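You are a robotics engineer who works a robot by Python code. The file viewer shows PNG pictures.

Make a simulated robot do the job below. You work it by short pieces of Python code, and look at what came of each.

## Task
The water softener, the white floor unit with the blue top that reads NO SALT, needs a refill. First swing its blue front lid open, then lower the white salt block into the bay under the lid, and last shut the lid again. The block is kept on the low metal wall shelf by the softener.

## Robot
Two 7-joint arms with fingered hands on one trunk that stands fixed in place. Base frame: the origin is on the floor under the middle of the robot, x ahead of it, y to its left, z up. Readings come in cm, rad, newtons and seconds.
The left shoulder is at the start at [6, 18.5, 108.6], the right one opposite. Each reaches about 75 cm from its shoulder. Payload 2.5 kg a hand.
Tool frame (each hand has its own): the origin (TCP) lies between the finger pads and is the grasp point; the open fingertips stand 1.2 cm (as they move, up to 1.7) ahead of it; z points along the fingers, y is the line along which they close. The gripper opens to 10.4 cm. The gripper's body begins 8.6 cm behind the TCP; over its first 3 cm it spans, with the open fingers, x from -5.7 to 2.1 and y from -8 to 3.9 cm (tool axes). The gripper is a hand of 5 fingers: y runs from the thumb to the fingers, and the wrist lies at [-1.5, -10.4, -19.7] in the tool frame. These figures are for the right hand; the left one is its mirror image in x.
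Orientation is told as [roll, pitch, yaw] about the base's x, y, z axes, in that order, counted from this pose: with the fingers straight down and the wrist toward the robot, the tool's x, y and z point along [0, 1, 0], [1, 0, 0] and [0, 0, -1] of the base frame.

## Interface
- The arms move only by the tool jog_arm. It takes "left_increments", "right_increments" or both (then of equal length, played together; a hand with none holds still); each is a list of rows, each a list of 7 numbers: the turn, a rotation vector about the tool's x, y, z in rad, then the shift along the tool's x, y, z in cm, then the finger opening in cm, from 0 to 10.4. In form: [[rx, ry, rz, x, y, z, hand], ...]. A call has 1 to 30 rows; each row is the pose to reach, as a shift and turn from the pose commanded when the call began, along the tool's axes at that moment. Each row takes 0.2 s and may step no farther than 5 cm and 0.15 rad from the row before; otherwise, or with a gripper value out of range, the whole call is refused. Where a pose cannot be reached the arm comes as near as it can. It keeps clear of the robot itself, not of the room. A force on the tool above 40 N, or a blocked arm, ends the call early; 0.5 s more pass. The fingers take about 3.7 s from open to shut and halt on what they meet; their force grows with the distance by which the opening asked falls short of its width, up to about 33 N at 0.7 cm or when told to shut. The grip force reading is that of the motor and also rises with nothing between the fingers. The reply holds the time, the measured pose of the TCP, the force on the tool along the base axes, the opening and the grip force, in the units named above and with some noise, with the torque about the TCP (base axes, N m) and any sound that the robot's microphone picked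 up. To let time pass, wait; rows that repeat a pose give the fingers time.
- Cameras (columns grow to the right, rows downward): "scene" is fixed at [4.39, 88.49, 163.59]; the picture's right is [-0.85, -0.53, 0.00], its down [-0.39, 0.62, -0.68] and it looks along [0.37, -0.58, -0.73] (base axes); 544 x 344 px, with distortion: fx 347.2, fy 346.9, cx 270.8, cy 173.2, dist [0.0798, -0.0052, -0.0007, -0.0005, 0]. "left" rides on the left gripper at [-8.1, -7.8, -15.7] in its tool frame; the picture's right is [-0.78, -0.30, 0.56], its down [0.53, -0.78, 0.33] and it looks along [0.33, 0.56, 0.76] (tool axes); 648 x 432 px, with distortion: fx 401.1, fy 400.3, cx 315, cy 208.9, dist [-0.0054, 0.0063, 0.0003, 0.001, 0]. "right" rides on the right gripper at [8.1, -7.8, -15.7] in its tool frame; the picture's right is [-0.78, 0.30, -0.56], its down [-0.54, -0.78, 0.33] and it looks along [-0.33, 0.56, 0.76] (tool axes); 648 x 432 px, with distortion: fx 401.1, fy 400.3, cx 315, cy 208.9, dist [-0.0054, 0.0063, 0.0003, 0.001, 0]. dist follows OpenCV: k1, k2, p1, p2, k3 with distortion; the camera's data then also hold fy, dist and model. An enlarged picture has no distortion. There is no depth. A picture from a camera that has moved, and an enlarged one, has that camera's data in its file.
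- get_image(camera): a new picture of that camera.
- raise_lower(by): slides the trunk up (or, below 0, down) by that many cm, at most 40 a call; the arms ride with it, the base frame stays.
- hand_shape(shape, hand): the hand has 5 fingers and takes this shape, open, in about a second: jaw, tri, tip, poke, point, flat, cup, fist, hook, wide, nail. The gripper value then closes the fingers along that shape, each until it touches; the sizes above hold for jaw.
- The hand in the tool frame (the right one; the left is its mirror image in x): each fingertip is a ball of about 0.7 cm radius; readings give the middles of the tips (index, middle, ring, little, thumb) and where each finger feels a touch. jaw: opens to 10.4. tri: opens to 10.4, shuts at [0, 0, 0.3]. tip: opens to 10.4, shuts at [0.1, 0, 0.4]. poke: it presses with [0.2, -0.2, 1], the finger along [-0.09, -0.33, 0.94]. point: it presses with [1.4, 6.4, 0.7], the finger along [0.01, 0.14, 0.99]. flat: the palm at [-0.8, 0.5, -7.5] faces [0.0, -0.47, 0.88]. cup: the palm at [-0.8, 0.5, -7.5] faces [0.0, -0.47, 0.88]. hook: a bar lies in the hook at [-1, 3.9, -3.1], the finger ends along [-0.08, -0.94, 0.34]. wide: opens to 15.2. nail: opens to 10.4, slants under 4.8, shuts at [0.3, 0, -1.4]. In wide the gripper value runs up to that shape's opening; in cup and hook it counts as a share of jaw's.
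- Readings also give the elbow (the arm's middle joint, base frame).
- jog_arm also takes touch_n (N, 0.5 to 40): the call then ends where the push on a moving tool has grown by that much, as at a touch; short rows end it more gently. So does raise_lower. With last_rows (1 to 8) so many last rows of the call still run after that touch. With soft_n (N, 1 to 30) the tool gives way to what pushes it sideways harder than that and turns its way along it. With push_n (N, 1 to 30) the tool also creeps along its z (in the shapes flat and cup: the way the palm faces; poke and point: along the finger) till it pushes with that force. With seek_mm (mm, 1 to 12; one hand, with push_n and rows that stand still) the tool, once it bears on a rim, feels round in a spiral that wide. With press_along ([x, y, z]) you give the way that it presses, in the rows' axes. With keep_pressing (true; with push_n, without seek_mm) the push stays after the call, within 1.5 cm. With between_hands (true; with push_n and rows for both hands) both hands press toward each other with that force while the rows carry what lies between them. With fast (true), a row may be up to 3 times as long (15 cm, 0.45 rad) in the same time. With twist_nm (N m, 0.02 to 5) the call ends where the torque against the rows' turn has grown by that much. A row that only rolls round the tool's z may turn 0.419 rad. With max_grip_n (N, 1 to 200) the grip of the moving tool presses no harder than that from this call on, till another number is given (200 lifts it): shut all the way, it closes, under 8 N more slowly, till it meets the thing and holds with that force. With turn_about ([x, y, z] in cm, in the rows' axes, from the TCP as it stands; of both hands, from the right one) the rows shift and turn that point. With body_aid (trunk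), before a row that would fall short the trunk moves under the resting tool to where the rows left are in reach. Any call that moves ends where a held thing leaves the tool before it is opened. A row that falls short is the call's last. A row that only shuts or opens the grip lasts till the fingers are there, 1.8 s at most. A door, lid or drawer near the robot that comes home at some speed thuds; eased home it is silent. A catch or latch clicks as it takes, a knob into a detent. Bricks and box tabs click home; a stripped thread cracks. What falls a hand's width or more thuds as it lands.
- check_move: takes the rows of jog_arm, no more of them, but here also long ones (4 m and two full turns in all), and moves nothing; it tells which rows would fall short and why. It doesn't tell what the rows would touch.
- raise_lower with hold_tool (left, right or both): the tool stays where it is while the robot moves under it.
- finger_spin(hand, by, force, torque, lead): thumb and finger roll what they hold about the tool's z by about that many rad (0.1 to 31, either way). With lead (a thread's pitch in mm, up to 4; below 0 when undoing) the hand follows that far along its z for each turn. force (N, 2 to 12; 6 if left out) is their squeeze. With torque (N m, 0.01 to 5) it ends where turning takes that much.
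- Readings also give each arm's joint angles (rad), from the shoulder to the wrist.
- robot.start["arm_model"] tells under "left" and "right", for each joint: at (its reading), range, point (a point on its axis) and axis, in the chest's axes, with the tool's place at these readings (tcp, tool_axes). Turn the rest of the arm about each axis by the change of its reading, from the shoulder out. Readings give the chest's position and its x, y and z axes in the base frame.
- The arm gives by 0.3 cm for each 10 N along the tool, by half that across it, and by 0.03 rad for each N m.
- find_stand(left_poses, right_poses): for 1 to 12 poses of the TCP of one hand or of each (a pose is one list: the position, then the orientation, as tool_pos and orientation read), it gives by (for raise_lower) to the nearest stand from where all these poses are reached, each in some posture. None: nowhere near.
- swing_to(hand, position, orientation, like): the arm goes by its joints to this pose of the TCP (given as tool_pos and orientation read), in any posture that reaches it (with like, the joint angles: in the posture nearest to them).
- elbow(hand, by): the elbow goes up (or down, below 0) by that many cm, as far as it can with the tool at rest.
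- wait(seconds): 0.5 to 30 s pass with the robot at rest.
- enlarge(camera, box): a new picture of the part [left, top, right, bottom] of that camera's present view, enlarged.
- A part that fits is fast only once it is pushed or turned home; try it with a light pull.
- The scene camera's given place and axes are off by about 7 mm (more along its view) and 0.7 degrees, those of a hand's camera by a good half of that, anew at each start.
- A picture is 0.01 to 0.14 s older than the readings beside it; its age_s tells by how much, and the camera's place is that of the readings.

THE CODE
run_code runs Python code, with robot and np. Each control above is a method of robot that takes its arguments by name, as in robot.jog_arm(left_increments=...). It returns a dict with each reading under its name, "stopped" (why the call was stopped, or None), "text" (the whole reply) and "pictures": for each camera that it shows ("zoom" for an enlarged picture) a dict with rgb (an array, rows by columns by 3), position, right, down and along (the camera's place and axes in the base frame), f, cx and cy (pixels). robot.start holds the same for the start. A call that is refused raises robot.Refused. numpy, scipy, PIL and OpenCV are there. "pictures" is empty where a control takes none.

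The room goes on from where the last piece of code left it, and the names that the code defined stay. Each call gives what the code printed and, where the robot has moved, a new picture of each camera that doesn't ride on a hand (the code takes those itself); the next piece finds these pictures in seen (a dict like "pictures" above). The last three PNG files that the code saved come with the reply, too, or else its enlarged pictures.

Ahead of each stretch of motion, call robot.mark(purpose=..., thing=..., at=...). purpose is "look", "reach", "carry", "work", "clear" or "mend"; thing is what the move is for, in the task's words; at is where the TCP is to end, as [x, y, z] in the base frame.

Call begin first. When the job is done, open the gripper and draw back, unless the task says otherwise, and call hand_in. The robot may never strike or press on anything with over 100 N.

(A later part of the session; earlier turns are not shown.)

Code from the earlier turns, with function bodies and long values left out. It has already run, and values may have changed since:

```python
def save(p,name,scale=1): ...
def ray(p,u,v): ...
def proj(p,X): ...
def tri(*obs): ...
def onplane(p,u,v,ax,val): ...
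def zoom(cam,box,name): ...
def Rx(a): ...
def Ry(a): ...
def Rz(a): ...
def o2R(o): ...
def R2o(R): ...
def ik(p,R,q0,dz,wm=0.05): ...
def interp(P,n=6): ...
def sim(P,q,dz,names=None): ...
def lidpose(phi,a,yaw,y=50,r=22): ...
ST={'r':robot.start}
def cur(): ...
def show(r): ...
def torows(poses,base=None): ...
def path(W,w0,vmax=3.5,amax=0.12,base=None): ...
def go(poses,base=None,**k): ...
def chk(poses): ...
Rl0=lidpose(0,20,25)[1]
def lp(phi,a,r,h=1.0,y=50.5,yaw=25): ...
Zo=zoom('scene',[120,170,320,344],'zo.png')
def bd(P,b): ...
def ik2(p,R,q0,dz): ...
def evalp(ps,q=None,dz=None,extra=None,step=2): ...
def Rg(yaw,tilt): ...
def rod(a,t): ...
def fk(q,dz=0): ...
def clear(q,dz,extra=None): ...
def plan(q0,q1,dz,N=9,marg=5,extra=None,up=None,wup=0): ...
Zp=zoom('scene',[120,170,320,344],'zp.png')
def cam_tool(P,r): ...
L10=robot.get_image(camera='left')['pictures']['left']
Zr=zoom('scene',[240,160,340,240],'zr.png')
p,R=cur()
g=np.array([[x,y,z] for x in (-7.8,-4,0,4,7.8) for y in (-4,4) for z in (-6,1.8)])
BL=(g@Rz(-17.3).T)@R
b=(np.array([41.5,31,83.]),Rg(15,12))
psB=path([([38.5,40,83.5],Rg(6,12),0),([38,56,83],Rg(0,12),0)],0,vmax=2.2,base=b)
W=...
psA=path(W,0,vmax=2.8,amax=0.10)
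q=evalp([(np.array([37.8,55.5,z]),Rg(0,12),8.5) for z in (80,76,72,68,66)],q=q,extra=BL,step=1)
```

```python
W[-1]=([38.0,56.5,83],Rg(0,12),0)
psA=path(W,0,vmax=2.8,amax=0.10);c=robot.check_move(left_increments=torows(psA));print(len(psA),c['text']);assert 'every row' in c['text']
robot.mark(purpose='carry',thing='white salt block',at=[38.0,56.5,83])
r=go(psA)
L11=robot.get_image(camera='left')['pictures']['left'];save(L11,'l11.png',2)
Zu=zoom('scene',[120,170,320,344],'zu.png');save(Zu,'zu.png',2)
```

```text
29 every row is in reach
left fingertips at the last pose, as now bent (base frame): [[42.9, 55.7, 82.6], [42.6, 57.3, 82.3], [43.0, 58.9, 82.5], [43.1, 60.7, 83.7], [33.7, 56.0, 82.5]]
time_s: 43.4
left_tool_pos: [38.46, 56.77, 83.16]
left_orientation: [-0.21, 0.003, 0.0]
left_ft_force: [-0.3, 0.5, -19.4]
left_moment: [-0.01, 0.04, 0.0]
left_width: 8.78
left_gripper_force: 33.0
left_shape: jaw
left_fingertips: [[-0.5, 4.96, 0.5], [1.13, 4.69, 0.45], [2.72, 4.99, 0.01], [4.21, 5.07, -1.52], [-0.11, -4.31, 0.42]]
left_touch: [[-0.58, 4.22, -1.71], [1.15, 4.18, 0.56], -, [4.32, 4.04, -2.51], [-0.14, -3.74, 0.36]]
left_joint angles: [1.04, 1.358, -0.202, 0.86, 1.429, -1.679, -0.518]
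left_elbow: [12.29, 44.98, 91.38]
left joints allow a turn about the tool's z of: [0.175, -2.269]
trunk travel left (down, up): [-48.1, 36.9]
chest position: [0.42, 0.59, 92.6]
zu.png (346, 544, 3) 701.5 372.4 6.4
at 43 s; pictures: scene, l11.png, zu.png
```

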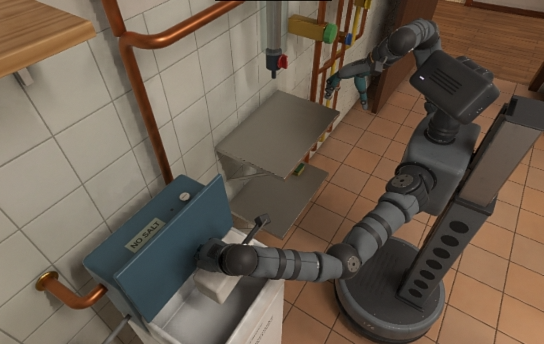

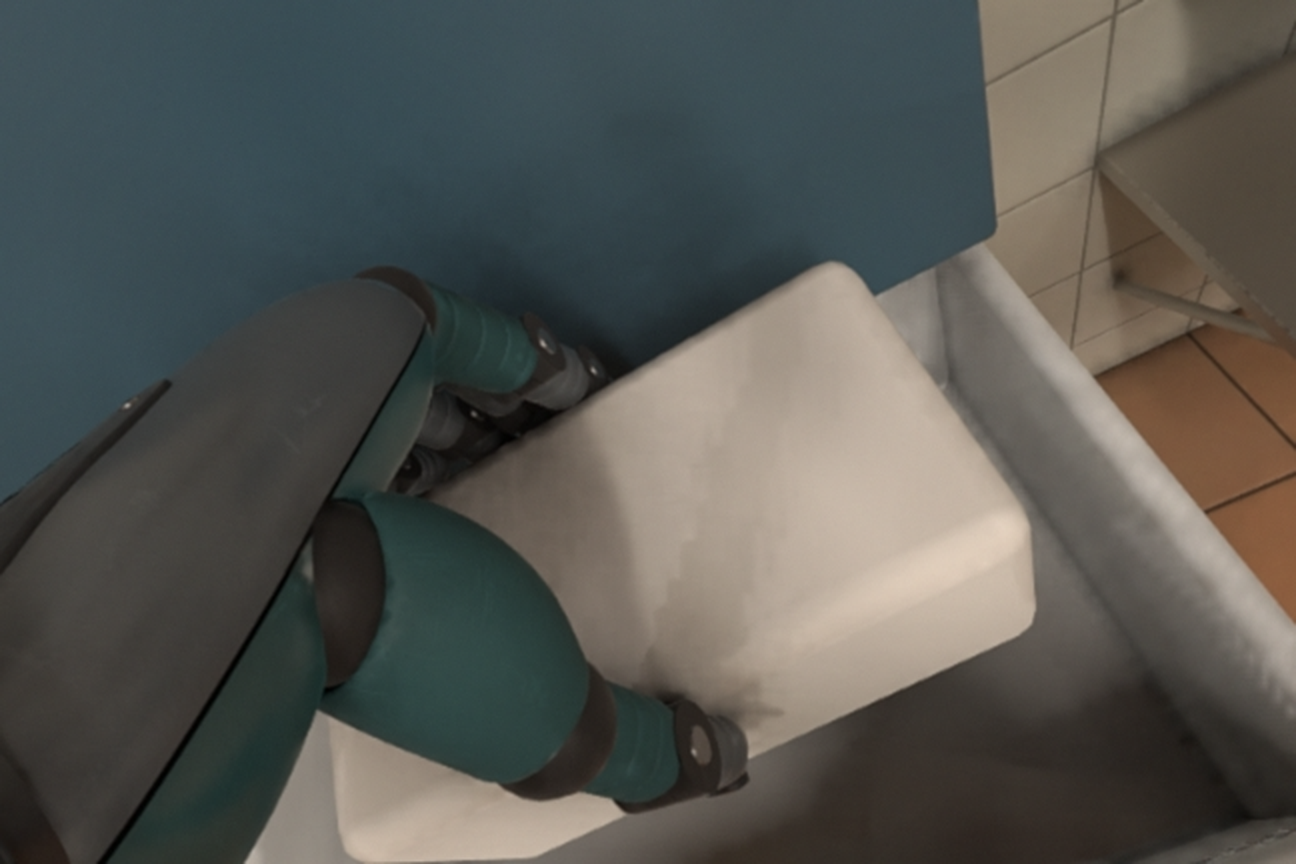

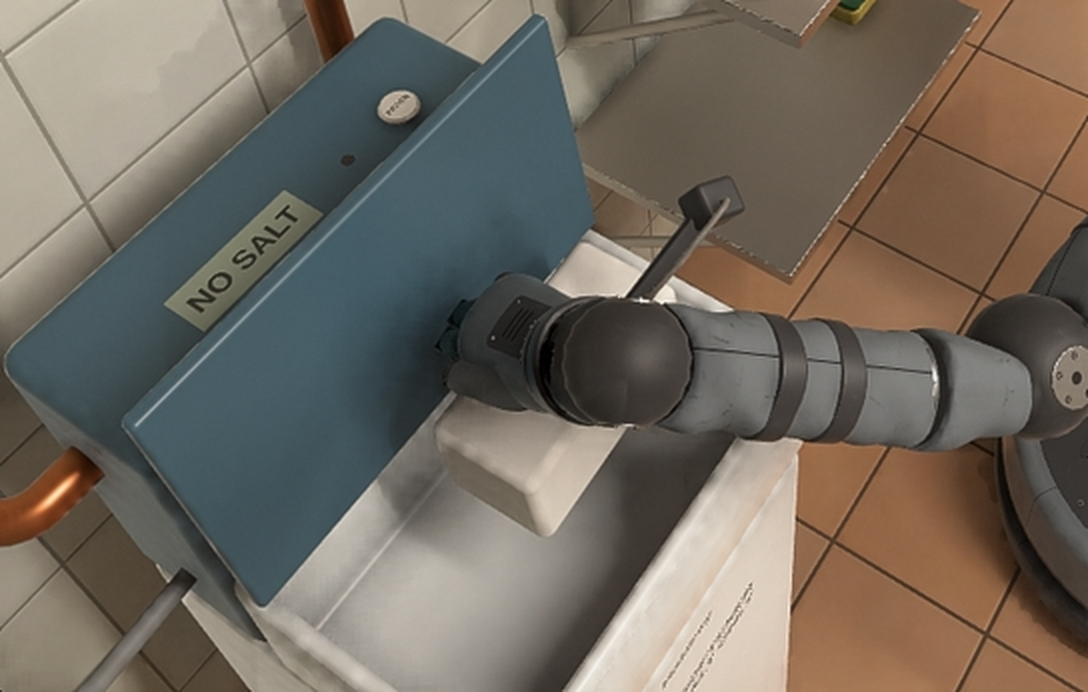

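```python
print('floor corner',tri((Zo,577/2,313/2),(L11,950/2,388/2)))
print('lid low corner',tri((Zo,594/2,226/2),(L11,997/2,235/2)))
print('lid top corner',onplane(Zp,541/2,17/2,1,43.3))
print('rim inner',onplane(L11,1296/2,812/2,2,74.5),onplane(L11,1130/2,860/2,2,74.5))
for z in (60,61,62,63):print(z,onplane(L11,950/2,388/2,2,z),onplane(L11,1250/2,812/2,2,z))
```

```text
floor corner (array([48.71, 44.31, 62.69]), [0.18, 0.18])
lid low corner (array([46.15, 43.44, 76.48]), [0.37, 0.37])
lid top corner [48.45 43.3  97.39]
rim inner [29.19 45.7  74.5 ] [29.41 49.57 74.5 ]
60 [50.22 43.7  60.  ] [28.86 43.46 60.  ]
61 [49.74 43.91 61.  ] [28.9  43.68 61.  ]
62 [49.25 44.12 62.  ] [28.94 43.89 62.  ]
63 [48.76 44.32 63.  ] [28.99 44.1  63.  ]
at 43 s; pictures: none, as the robot has not moved
```

```python
p,R=cur()
robot.mark(purpose='carry',thing='white salt block',at=[37.8,56.8,68.6])
zs=[82.4,81,79.5,78,76.5,75,73.5,72.3,71.4,70.8]+list(np.arange(70.4,66.3,-0.3))
ps=[(np.array([np.interp(z,[78,83],[37.8,p[0]]),56.8,z]),Rg(0,12),0) for z in zs]
r=go(ps,touch_n=9)
L12=robot.get_image(camera='left')['pictures']['left'];save(L12,'l12.png',2)
Zu=zoom('scene',[120,170,320,344],'zu.png');save(Zu,'zu.png',2)
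```

```text
time_s: 50.1
left_tool_pos: [37.57, 56.64, 69.45]
left_orientation: [-0.195, -0.012, 0.0]
left_ft_force: [-1.2, 0.0, -15.4]
left_moment: [0.23, -0.1, 0.03]
left_width: 8.78
left_gripper_force: 33.2
left_shape: jaw
left_fingertips: [[-0.5, 4.96, 0.5], [1.13, 4.69, 0.45], [2.72, 4.99, 0.01], [4.21, 5.07, -1.52], [-0.11, -4.31, 0.42]]
left_touch: [[-0.64, 4.34, -1.56], [1.11, 4.17, 0.45], -, [4.37, 4.12, -2.64], [-0.09, -3.82, 0.41]]
left_joint angles: [0.005, 1.274, 0.405, 1.002, 1.639, -1.312, -0.632]
left_elbow: [7.98, 44.69, 85.47]
left joints allow a turn about the tool's z of: [0.175, -2.269]
trunk travel left (down, up): [-48.1, 36.9]
chest position: [0.31, 0.3, 92.56]
stopped in row 16 (left hand): the force on the tool changed by as much as was asked; the commanded pose now lies on the row's line, as far along as the tool got
zu.png (346, 544, 3) 701.5 372.4 6.4
at 50 s; pictures: scene, l12.png, zu.png
```

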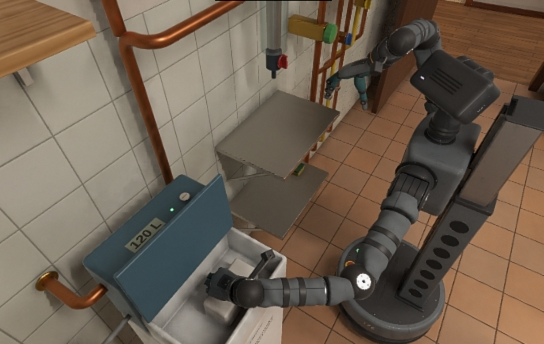

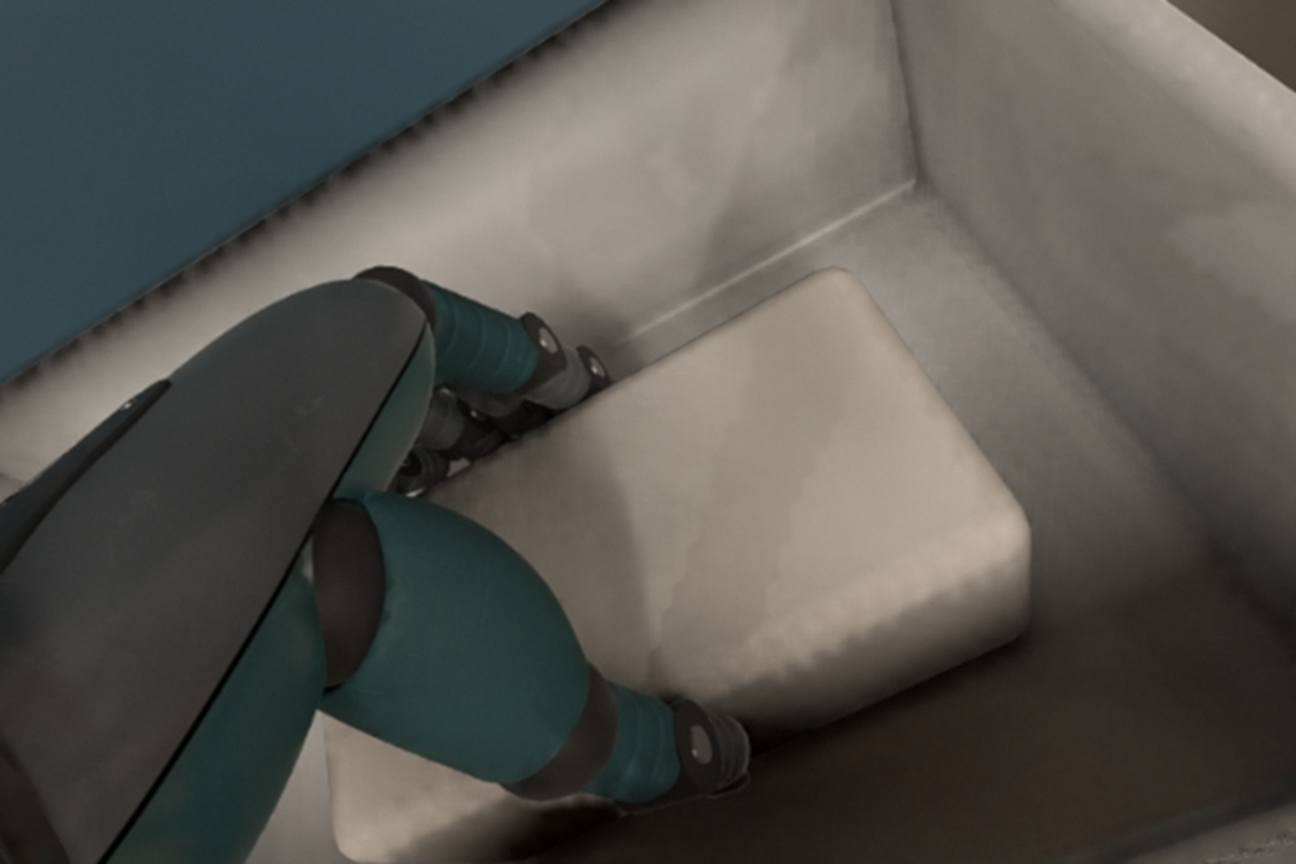

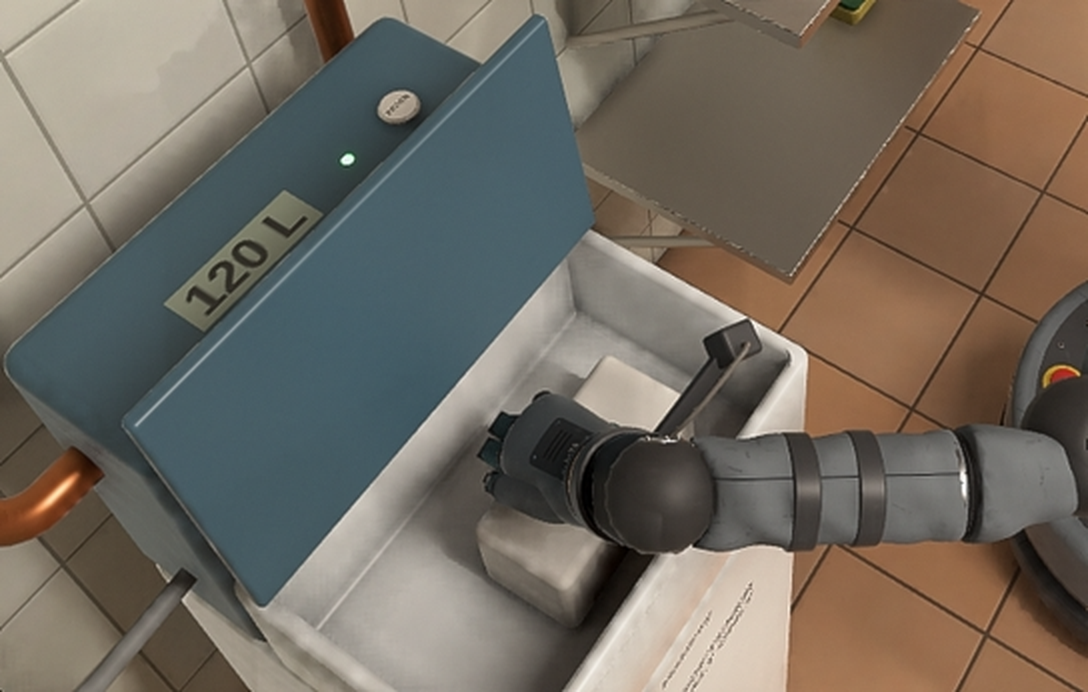

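```python
p,R=cur()
r=go([(p+[0,0,-0.2],R,0),(p+[0,0,-0.4],R,0)])
if r['left_ft_force'][2]>-10:
    p,R=cur()
    robot.mark(purpose='clear',thing='white salt block',at=list(map(float,p)))
    r=go([(p,R,10.4)])
L13=robot.get_image(camera='left')['pictures']['left'];save(L13,'l13.png',2)
```

```text
time_s: 50.9
left_tool_pos: [37.5, 56.6, 69.47]
left_orientation: [-0.203, -0.012, 0.002]
left_ft_force: [0.1, 1.3, -9.5]
left_moment: [0.06, 0.1, 0.06]
left_width: 8.79
left_gripper_force: 33.2
left_shape: jaw
left_fingertips: [[-0.5, 4.96, 0.5], [1.11, 4.67, 0.37], [2.72, 4.99, 0.01], [4.24, 5.24, -1.76], [0.0, -4.2, 0.47]]
left_touch: [[-0.67, 4.34, -1.62], [1.1, 4.29, 0.41], -, [4.49, 4.22, -2.74], [0.02, -3.67, 0.43]]
left_joint angles: [0.01, 1.272, 0.396, 0.998, 1.642, -1.314, -0.63]
left_elbow: [7.8, 44.68, 85.38]
left joints allow a turn about the tool's z of: [0.175, -2.269]
trunk travel left (down, up): [-48.1, 36.9]
chest position: [0.27, 0.27, 92.8]
time_s: 55.0
left_tool_pos: [37.42, 56.52, 69.56]
left_orientation: [-0.207, 0.0, -0.002]
left_ft_force: [-0.1, 0.4, 0.4]
left_mean force: [0.53, 0.11, -1.79]
left_moment: [0.0, -0.05, 0.03]
left_width: 10.19
left_gripper_force: 0.1
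left_shape: jaw
left_fingertips: [[-0.51, 5.93, 0.34], [1.09, 5.94, 0.39], [2.79, 6.02, 0.07], [4.31, 5.66, -1.95], [-0.04, -5.9, 0.17]]
left_joint angles: [0.038, 1.281, 0.368, 0.981, 1.648, -1.328, -0.634]
left_elbow: [8.02, 44.66, 85.68]
left joints allow a turn about the tool's z of: [0.175, -2.269]
trunk travel left (down, up): [-48.1, 36.9]
chest position: [0.25, 0.22, 92.58]
at 55 s; pictures: scene, l13.png
```

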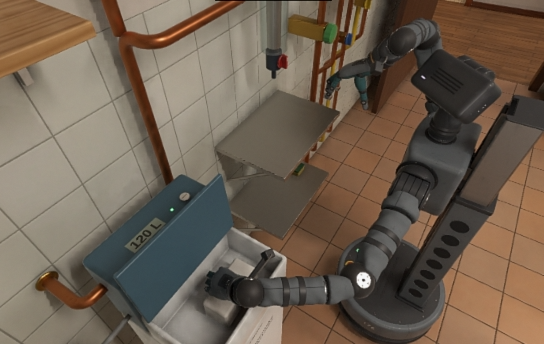

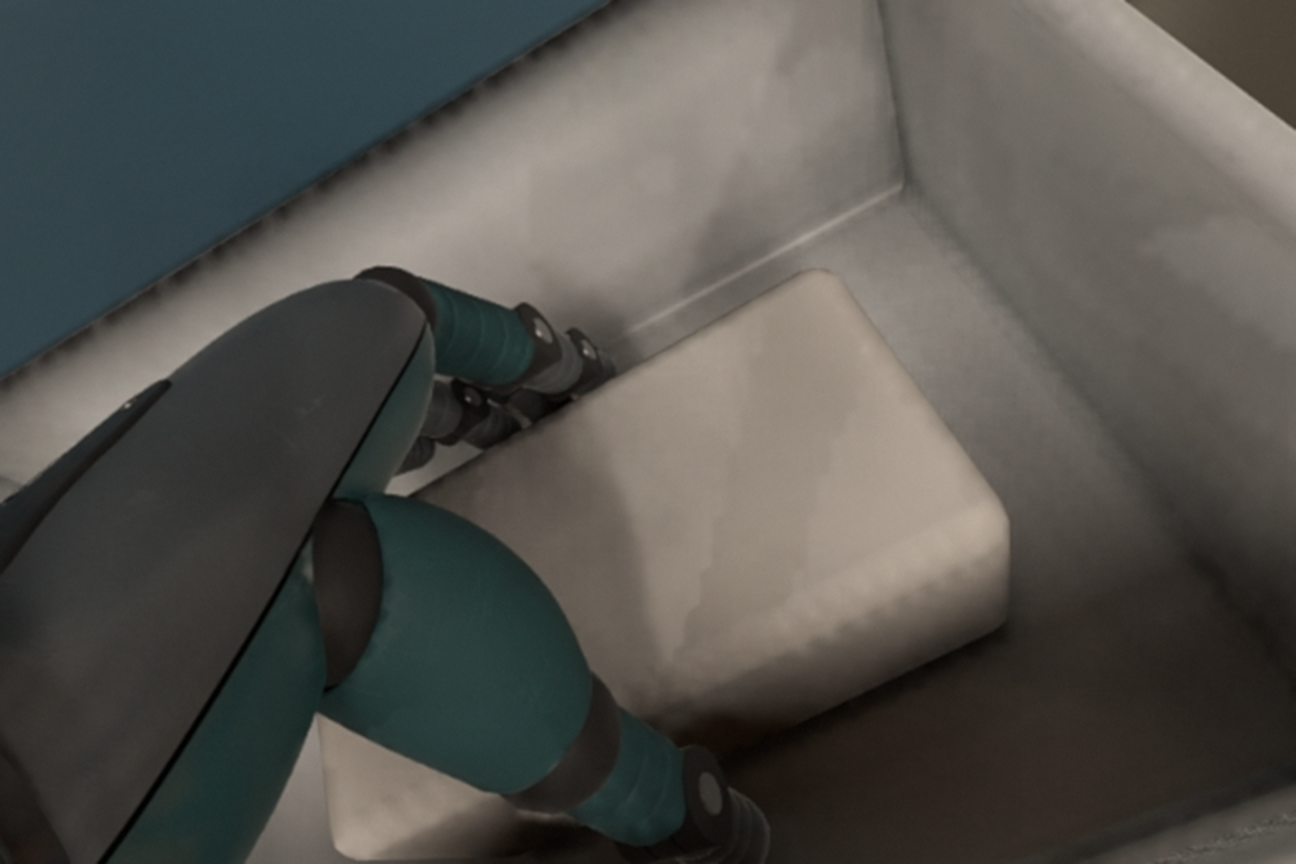

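```python
p,R=cur()
HX,HZ=47.7,75.5
Rtop=lp(93,-12,19.7)[1]
Wout=[([37.3,56.4,76],R,10.4)]
Wup=[([38,54,90],o2R([0.2,-0.2,-0.04]),7.0),([41.5,51.5,99.3],o2R([0.42,-0.28,-0.08]),5.0),([47.3,50.6,100.6],o2R([0.44,-0.2,-0.085]),4.0),([48.7,50.5,98.7],Rtop,3.6),([48.5,50.5,95.4],Rtop,3.0)]
ps=path(Wout+Wup,10.4,vmax=2.6);print(len(ps));evalp(ps,step=1);chk(ps)
Wc=[(*lp(ph,a,rr,h=0.1),2.0) for ph,a,rr in ((85,-10,19.7),(75,-7,19.6),(65,-3.5,19.5),(55,0,19.5),(45,4,19.5),(35,7.5,19.5),(25,11,19.5),(17,14,19.7),(11,17,20.3),(7,19,20.7))]
chk(ps[1::2]+Wc+[(np.array([27.05,50.5,75.0]),Rl0,2)])
```

```text
19
0 [37.4 56.5 70.5] e0.0 [ 0.08  1.3   0.33  0.96  1.66 -1.34 -0.63] elb [ 8. 45. 86.] [(1.8, 'front', 18), (2.6, 'lid', 2)]
1 [37.3 56.5 72.5] e0.0 [ 0.09  1.34  0.34  0.98  1.67 -1.37 -0.6 ] elb [ 8. 45. 87.] [(1.7, 'front', 18), (2.3, 'lid', 1)]
2 [37.3 56.4 75. ] e0.0 [ 0.12  1.38  0.33  0.98  1.69 -1.4  -0.57] elb [ 8. 45. 88.] [(1.7, 'front', 18), (2.3, 'lid', 9)]
3 [37.3 56.3 77.5] e0.0 [ 0.13  1.43  0.33  1.    1.71 -1.43 -0.54] elb [ 8. 45. 90.] [(2.4, 'lid', 9), (2.8, 'front', 18)]
4 [37.4 56.  79.9] e0.0 [ 0.1   1.41  0.48  1.08  1.6  -1.48 -0.49] elb [ 8. 45. 89.] [(2.6, 'lid', 9), (3.1, 'rear', 9)]
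5 [37.5 55.6 82.4] e0.0 [ 0.08  1.37  0.63  1.21  1.48 -1.53 -0.44] elb [ 8. 45. 89.] [(2.8, 'lid', 9), (3.3, 'rear', 9)]
6 [37.6 55.2 84.8] e0.0 [ 0.08  1.34  0.72  1.34  1.39 -1.55 -0.4 ] elb [ 8. 45. 88.] [(3.0, 'lid', 9), (3.5, 'rear', 9)]
7 [37.8 54.6 87.2] e0.0 [ 0.08  1.33  0.78  1.45  1.33 -1.56 -0.37] elb [ 8. 45. 88.] [(3.2, 'lid', 9), (3.7, 'rear', 1)]
8 [38.  54.1 89.6] e0.0 [ 0.08  1.35  0.8   1.52  1.29 -1.56 -0.35] elb [ 8. 45. 88.] [(3.3, 'lid', 9), (4.2, 'rear', 0)]
9 [38.3 53.6 92. ] e0.0 [ 0.09  1.4   0.8   1.56  1.29 -1.55 -0.32] elb [ 8. 45. 89.] [(3.2, 'lid', 1), (4.9, 'rear', 0)]
10 [38.8 53.  94.3] e0.0 [ 0.09  1.45  0.79  1.58  1.3  -1.51 -0.29] elb [ 8. 46. 91.] [(2.9, 'lid', 1), (6.2, 'rear', 0)]
11 [39.6 52.4 96.6] e0.0 [ 0.09  1.52  0.77  1.59  1.31 -1.47 -0.25] elb [ 7. 46. 93.] [(2.6, 'lid', 0), (7.7, 'rear', 0)]
12 [40.8 51.8 98.7] e0.0 [ 0.05  1.62  0.75  1.57  1.34 -1.4  -0.22] elb [ 7. 45. 95.] [(2.0, 'lid', 0), (9.2, 'rear', 0)]
13 [42.8 51.2 99.8] e0.0 [-0.05  1.75  0.73  1.5   1.41 -1.31 -0.19] elb [ 8. 45. 99.] [(1.6, 'lid', 0), (9.8, 'rear', 0)]
14 [ 45.2  50.8 100.4] e0.0 [-0.17  1.88  0.73  1.39  1.49 -1.23 -0.19] elb [  9.  44. 102.] [(1.9, 'lid', 0), (10.2, 'rear', 0)]
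15 [ 47.6  50.6 100.5] e0.0 [-0.31  2.    0.75  1.25  1.58 -1.17 -0.23] elb [ 11.  42. 104.] [(1.9, 'lid', 0), (9.8, 'rear', 18)]
16 [48.7 50.5 98.4] e0.0 [-0.38  2.03  0.74  1.22  1.61 -1.15 -0.24] elb [ 12.  42. 104.] [(-0.3, 'lid', 18), (7.7, 'rear', 18)]
17 [48.6 50.5 96.4] e0.0 [-0.37  1.98  0.71  1.3   1.56 -1.12 -0.2 ] elb [ 12.  43. 103.] [(-0.4, 'lid', 18), (5.8, 'rear', 18)]
18 [48.5 50.5 95.4] e0.0 [-0.37  1.95  0.7   1.33  1.54 -1.11 -0.18] elb [ 11.  43. 103.] [(-0.4, 'lid', 18), (4.8, 'rear', 0)]
every row is in reach
left fingertips at the last pose, as now bent (base frame): [[54.2, 49.4, 95.3], [54.2, 51.0, 96.0], [54.3, 52.4, 97.1], [53.7, 53.0, 99.4], [42.5, 51.0, 94.0]]
every row is in reach
left fingertips at the last pose, as now bent (base frame): [[29.3, 50.8, 79.9], [28.7, 52.3, 79.9], [27.6, 53.7, 80.1], [25.3, 54.3, 80.5], [25.4, 49.6, 68.9]]
at 55 s; pictures: scene
```

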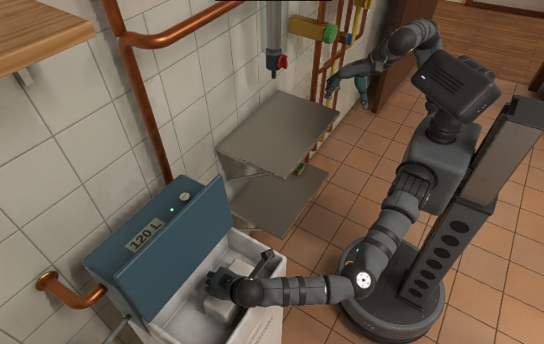

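```python
robot.mark(purpose='reach',thing='blue front lid',at=[48.5,50.5,95.4])
r=go(ps,max_grip_n=8)
p,R=cur();print(np.array(ST['r']['left_fingertips'])@R.T+p)
L14=robot.get_image(camera='left')['pictures']['left'];save(L14,'l14.png',2)
Zu=zoom('scene',[120,160,320,344],'zu.png');save(Zu,'zu.png',2)
```

```text
time_s: 59.2
left_tool_pos: [48.46, 50.33, 95.11]
left_orientation: [0.44, -0.143, -0.092]
left_ft_force: [0.4, -0.2, -0.4]
left_moment: [-0.02, 0.01, 0.02]
left_width: 3.06
left_gripper_force: 0.1
left_shape: jaw
left_fingertips: [[-0.59, 2.08, 0.44], [1.07, 2.1, 0.35], [2.71, 2.27, -0.05], [4.21, 3.21, -1.13], [-0.02, -2.19, 0.28]]
left_joint angles: [-0.342, 1.923, 0.702, 1.382, 1.504, -1.124, -0.154]
left_elbow: [10.94, 43.47, 102.0]
left joints allow a turn about the tool's z of: [0.873, -2.269]
trunk travel left (down, up): [-48.1, 36.9]
chest position: [0.28, 0.18, 92.58]
[[50.57 49.79 94.76]
 [50.61 51.25 95.55]
 [50.75 52.56 96.62]
 [51.53 53.39 98.35]
 [46.35 50.63 94.54]]
zu.png (346, 544, 3) 662.9 366.7 25.1
at 59 s; pictures: scene, l14.png, zu.png
```

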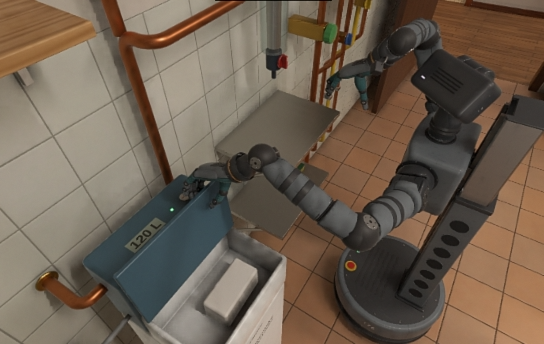

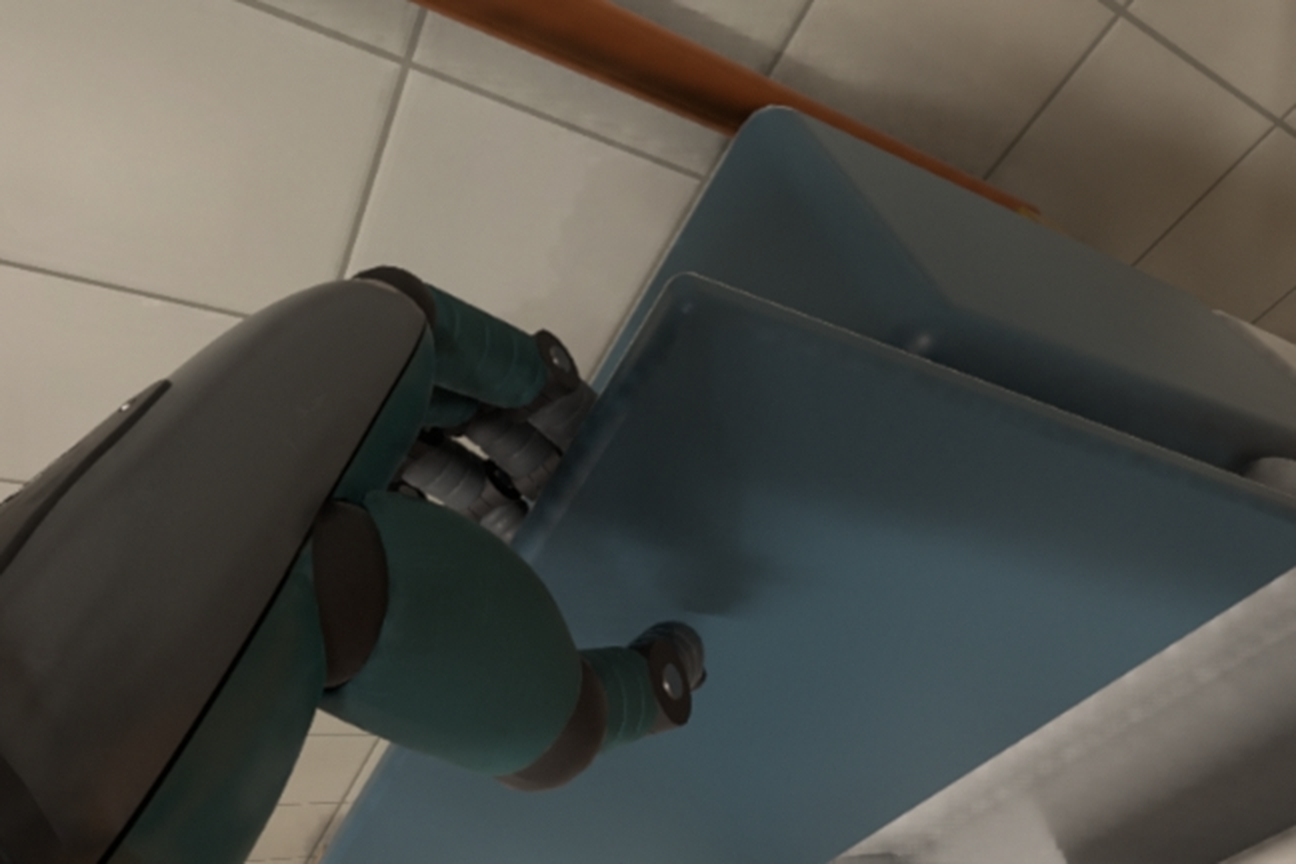

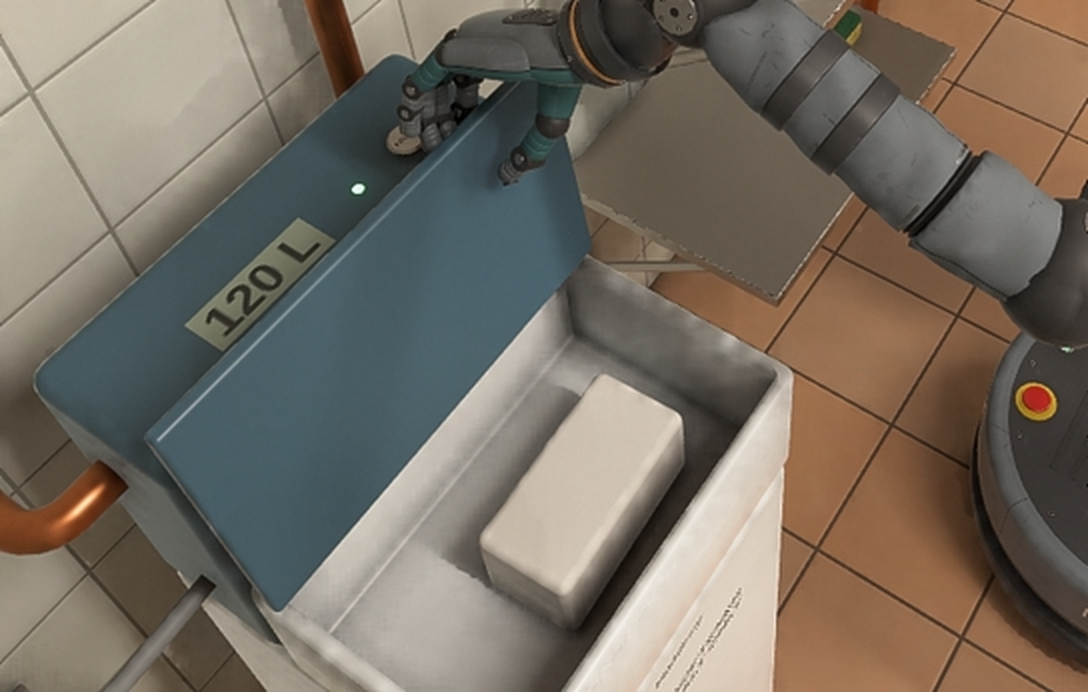

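```python
Wc=[(*lp(ph,a,rr,h=0.2),2.3) for ph,a,rr in ((82,-9,19.8),(73,-6.5,19.7),(64,-3.5,19.6),(55,0,19.5),(45,4,19.4),(35,7.5,19.4),(25,11,19.4),(17,14,19.6),(9,17,20.1))]
ps=path(Wc,2.6,vmax=1.3);c=robot.check_move(left_increments=torows(ps));print(len(ps),c['text']);assert 'every row' in c['text']
evalp(ps,step=4)
robot.mark(purpose='work',thing='blue front lid',at=list(map(float,Wc[-1][0])))
r=go(ps)
p,R=cur();print(np.array(ST['r']['left_fingertips'])@R.T+p)
L15=robot.get_image(camera='left')['pictures']['left'];save(L15,'l15.png',2)
```

```text
24 every row is in reach
left fingertips at the last pose, as now bent (base frame): [[29.2, 50.3, 80.4], [28.5, 51.9, 80.6], [27.5, 53.2, 81.0], [26.4, 54.2, 82.5], [27.1, 50.3, 76.6]]
0 [48.  50.4 95.1] e0.0 [-0.32  1.9   0.7   1.4   1.48 -1.12 -0.14] elb [ 11.  44. 101.] [(-0.7, 'lid', 0), (4.5, 'rear', 0)]
4 [43.2 50.5 94.8] e0.0 [-0.11  1.49  0.82  1.77  1.15 -1.28 -0.07] elb [ 7. 46. 92.] [(0.1, 'lid', 1), (4.9, 'rear', 0)]
8 [38.5 50.5 92.8] e0.0 [-0.11  1.11  1.05  2.05  0.99 -1.37 -0.15] elb [ 6. 43. 82.] [(5.2, 'lid', 1), (6.9, 'rear', 0)]
12 [34.5 50.5 89.8] e0.0 [-0.15  0.77  1.22  2.23  0.98 -1.3  -0.27] elb [ 4. 39. 75.] [(9.5, 'lid', 0), (10.0, 'rear', 0)]
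16 [31.3 50.5 85.9] e0.0 [-0.18  0.41  1.34  2.31  1.1  -1.12 -0.5 ] elb [ 2. 31. 69.] [(8.7, 'front', 18), (10.1, 'rside', 19)]
20 [29.  50.5 81.4] e0.0 [-0.17  0.12  1.41  2.25  1.37 -0.95 -0.85] elb [ 2. 24. 66.] [(3.9, 'front', 18), (6.2, 'rside', 19)]
23 [27.9 50.5 78.8] e0.0 [-0.13 -0.    1.45  2.16  1.56 -0.93 -1.08] elb [ 3. 20. 66.] [(1.3, 'front', 18), (5.0, 'rside', 19)]
time_s: 64.5
left_tool_pos: [27.67, 50.47, 78.76]
left_orientation: [0.152, -1.128, 0.296]
left_ft_force: [0.3, -0.7, -0.7]
left_moment: [-0.01, -0.01, -0.04]
left_width: 2.21
left_gripper_force: 0.0
left_shape: jaw
left_fingertips: [[-0.55, 1.92, 0.51], [1.12, 1.91, 0.37], [2.6, 2.0, 0.01], [4.19, 2.13, -1.26], [-0.05, -1.88, 0.22]]
left_touch: [-, -, -, -, [-0.03, -1.32, 0.04]]
left_joint angles: [-0.106, -0.014, 1.478, 2.175, 1.55, -0.97, -1.079]
left_elbow: [3.34, 20.07, 65.56]
left joints allow a turn about the tool's z of: [3.84, -0.524]
trunk travel left (down, up): [-48.1, 36.9]
chest position: [0.17, 0.12, 92.54]
[[29.1  50.42 80.24]
 [28.28 51.87 80.4 ]
 [27.41 53.08 80.73]
 [25.77 54.02 81.49]
 [27.1  50.28 76.96]]
at 64 s; pictures: scene, l15.png
```

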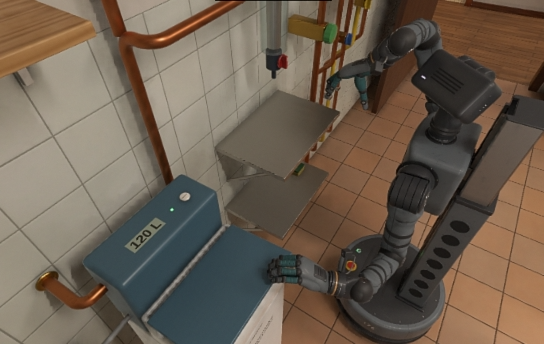

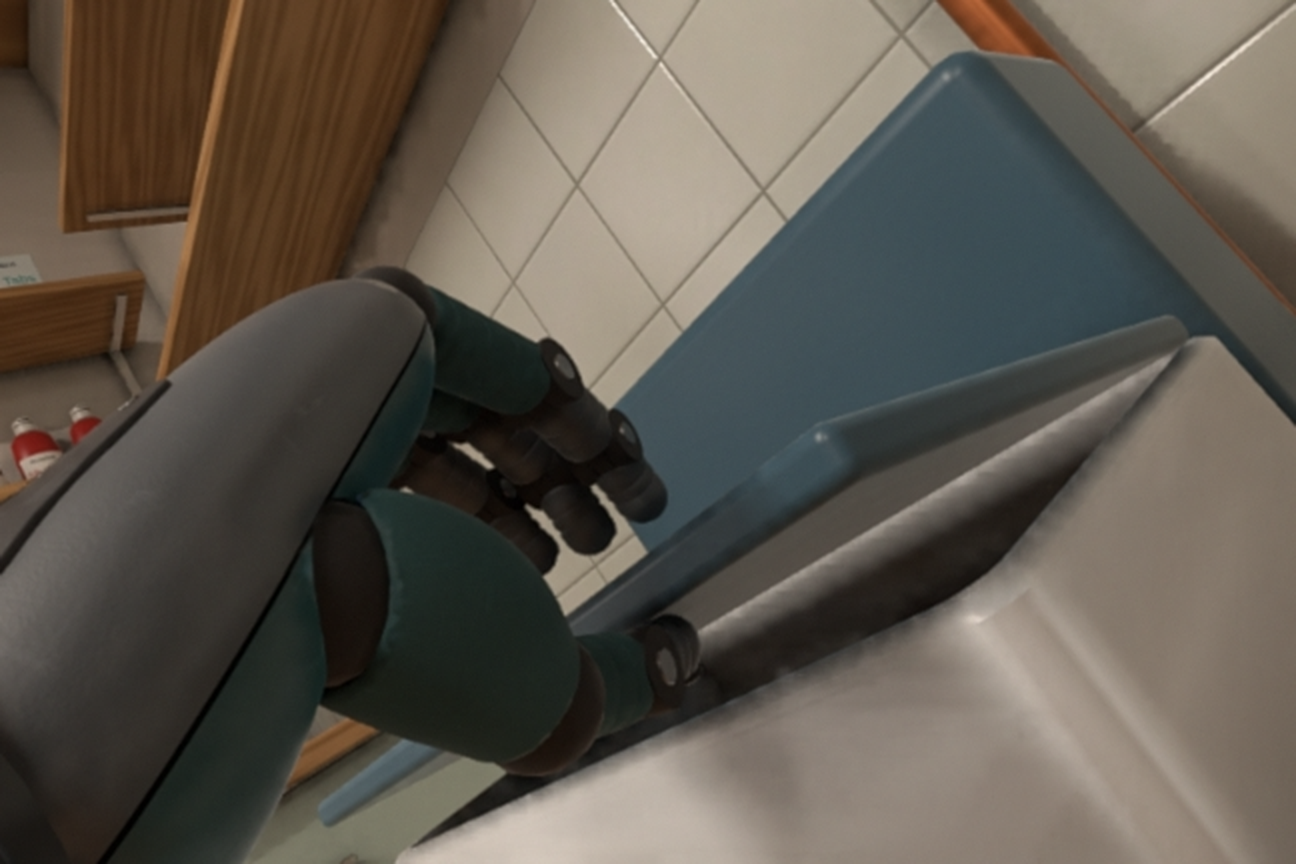

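```python
robot.mark(purpose='work',thing='blue front lid',at=[27.05,50.5,75.1])
ps=path([([27.15,50.5,77.3],lp(4,19,21)[1],2.3),([27.05,50.5,76.0],Rl0,2.3),([27.05,50.5,74.9],Rl0,2.3)],2.3,vmax=0.4)
r=go(ps,touch_n=3)
p,R=cur();print(np.array(ST['r']['left_fingertips'])@R.T+p)
L16=robot.get_image(camera='left')['pictures']['left'];save(L16,'l16.png',2)
```

```text
time_s: 67.6
left_tool_pos: [27.14, 50.32, 75.25]
left_orientation: [0.0, -1.226, 0.438]
left_ft_force: [-0.2, -0.1, 3.2]
left_moment: [0.03, -0.02, -0.02]
left_width: 2.36
left_gripper_force: 0.1
left_shape: jaw
left_fingertips: [[-0.55, 1.92, 0.51], [1.12, 1.91, 0.37], [2.6, 2.0, 0.01], [4.19, 2.13, -1.26], [0.09, -2.03, 0.34]]
left_touch: [[-0.55, 1.36, 0.59], [1.1, 1.43, 0.58], -, -, -]
left_joint angles: [-0.279, -0.073, 1.339, 2.018, 1.967, -0.775, -1.445]
left_elbow: [-0.83, 18.19, 66.18]
left joints allow a turn about the tool's z of: [3.84, -0.524]
trunk travel left (down, up): [-48.1, 36.9]
chest position: [0.13, 0.07, 92.57]
stopped in row 12 (left hand): the force on the tool changed by as much as was asked; the commanded pose now lies on the row's line, as far along as the tool got
[[28.4  50.3  76.88]
 [27.56 51.76 76.92]
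 [26.66 52.97 77.13]
 [24.94 53.92 77.68]
 [26.77 50.25 73.22]]
at 68 s; pictures: scene, l16.png
```

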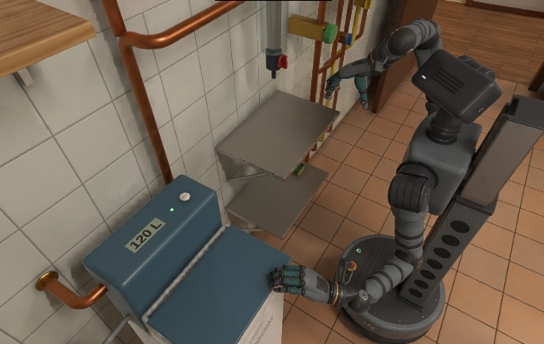

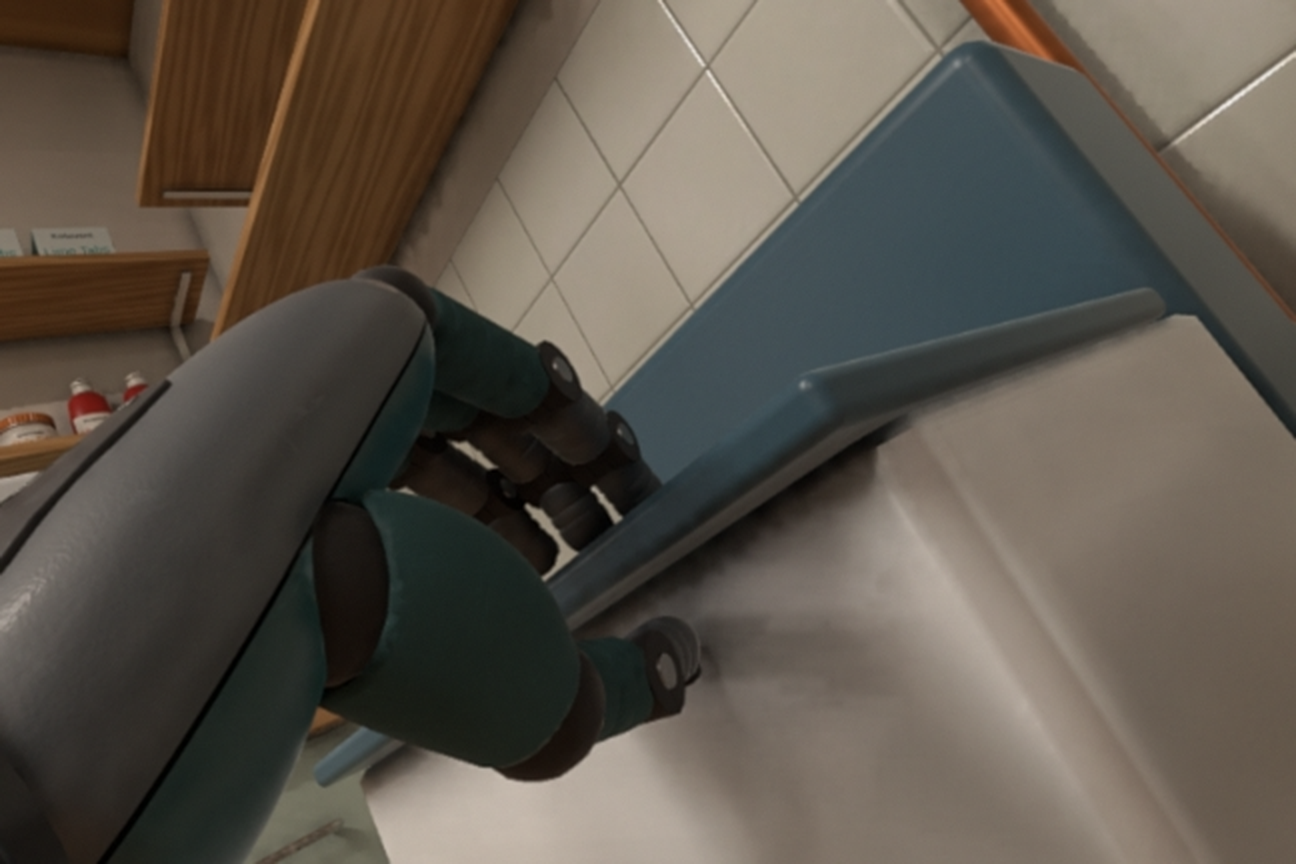

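```python
ps=path([([26.3,50.2,75.8],Rl0,3.4),([22,48.8,76.3],Rl0,5.5),([14,46,80],Rl0,10.4)],2.3,vmax=1.2)
c=robot.check_move(left_increments=torows(ps));print(len(ps),c['text']);evalp(ps,step=4);assert 'every row' in c['text']
robot.mark(purpose='clear',thing='blue front lid',at=[14,46,80])
r=go(ps,max_grip_n=200)
L17=robot.get_image(camera='left')['pictures']['left'];save(L17,'l17.png',2)
Zg2=zoom('scene',[240,235,320,320],'zg2.png');save(Zg2,'zg2.png',2)
S9=robot.get_image(camera='scene')['pictures']['scene'];save(S9,'s9.png',2.5)
```

```text
15 every row is in reach
left fingertips at the last pose, as now bent (base frame): [[15.2, 46.1, 81.6], [14.5, 47.6, 81.6], [13.5, 48.9, 81.8], [11.9, 49.8, 82.4], [13.6, 46.1, 77.9]]
0 [26.8 50.3 75.5] e0.0 [-0.29 -0.07  1.34  2.03  1.96 -0.77 -1.43] elb [-1. 19. 66.] [(0.3, 'front', 18), (5.0, 'rside', 18)]
4 [22.8 49.1 76.2] e0.0 [-0.35 -0.14  1.45  2.08  2.05 -0.85 -1.41] elb [-3. 17. 67.] [(4.3, 'front', 0), (6.1, 'rside', 0)]
8 [18.8 47.7 77.3] e0.0 [-0.41 -0.2   1.56  2.12  2.15 -0.93 -1.39] elb [-5. 15. 68.] [(8.4, 'front', 0), (9.0, 'rside', 0)]
12 [15.  46.4 79.3] e0.0 [-0.47 -0.25  1.69  2.16  2.24 -1.   -1.33] elb [-6. 14. 69.] [(13.0, 'front', 0), (13.1, 'rside', 0)]
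14 [14. 46. 80.] e0.0 [-0.48 -0.25  1.73  2.17  2.26 -1.03 -1.3 ] elb [-7. 14. 69.] [(14.3, 'front', 18), (14.3, 'rside', 18)]
time_s: 72.3
left_tool_pos: [14.09, 46.02, 79.96]
left_orientation: [-0.005, -1.213, 0.441]
left_ft_force: [0.1, -0.2, -0.7]
left_moment: [-0.01, 0.0, 0.0]
left_width: 9.71
left_gripper_force: 0.0
left_shape: jaw
left_fingertips: [[-0.65, 5.77, 0.27], [1.16, 5.95, 0.44], [2.75, 6.0, 0.12], [4.21, 5.75, -1.89], [0.0, -5.88, 0.21]]
left_joint angles: [-0.988, -0.232, 1.321, 2.175, 2.864, -0.735, -1.852]
left_elbow: [-15.9, 14.25, 77.67]
left joints allow a turn about the tool's z of: [2.793, 0.0]
trunk travel left (down, up): [-48.1, 36.9]
chest position: [0.06, 0.09, 92.61]
zg2.png (346, 544, 3) 1438.7 234.0 -255.5
at 75 s; pictures: scene, l17.png, zg2.png, s9.png
```

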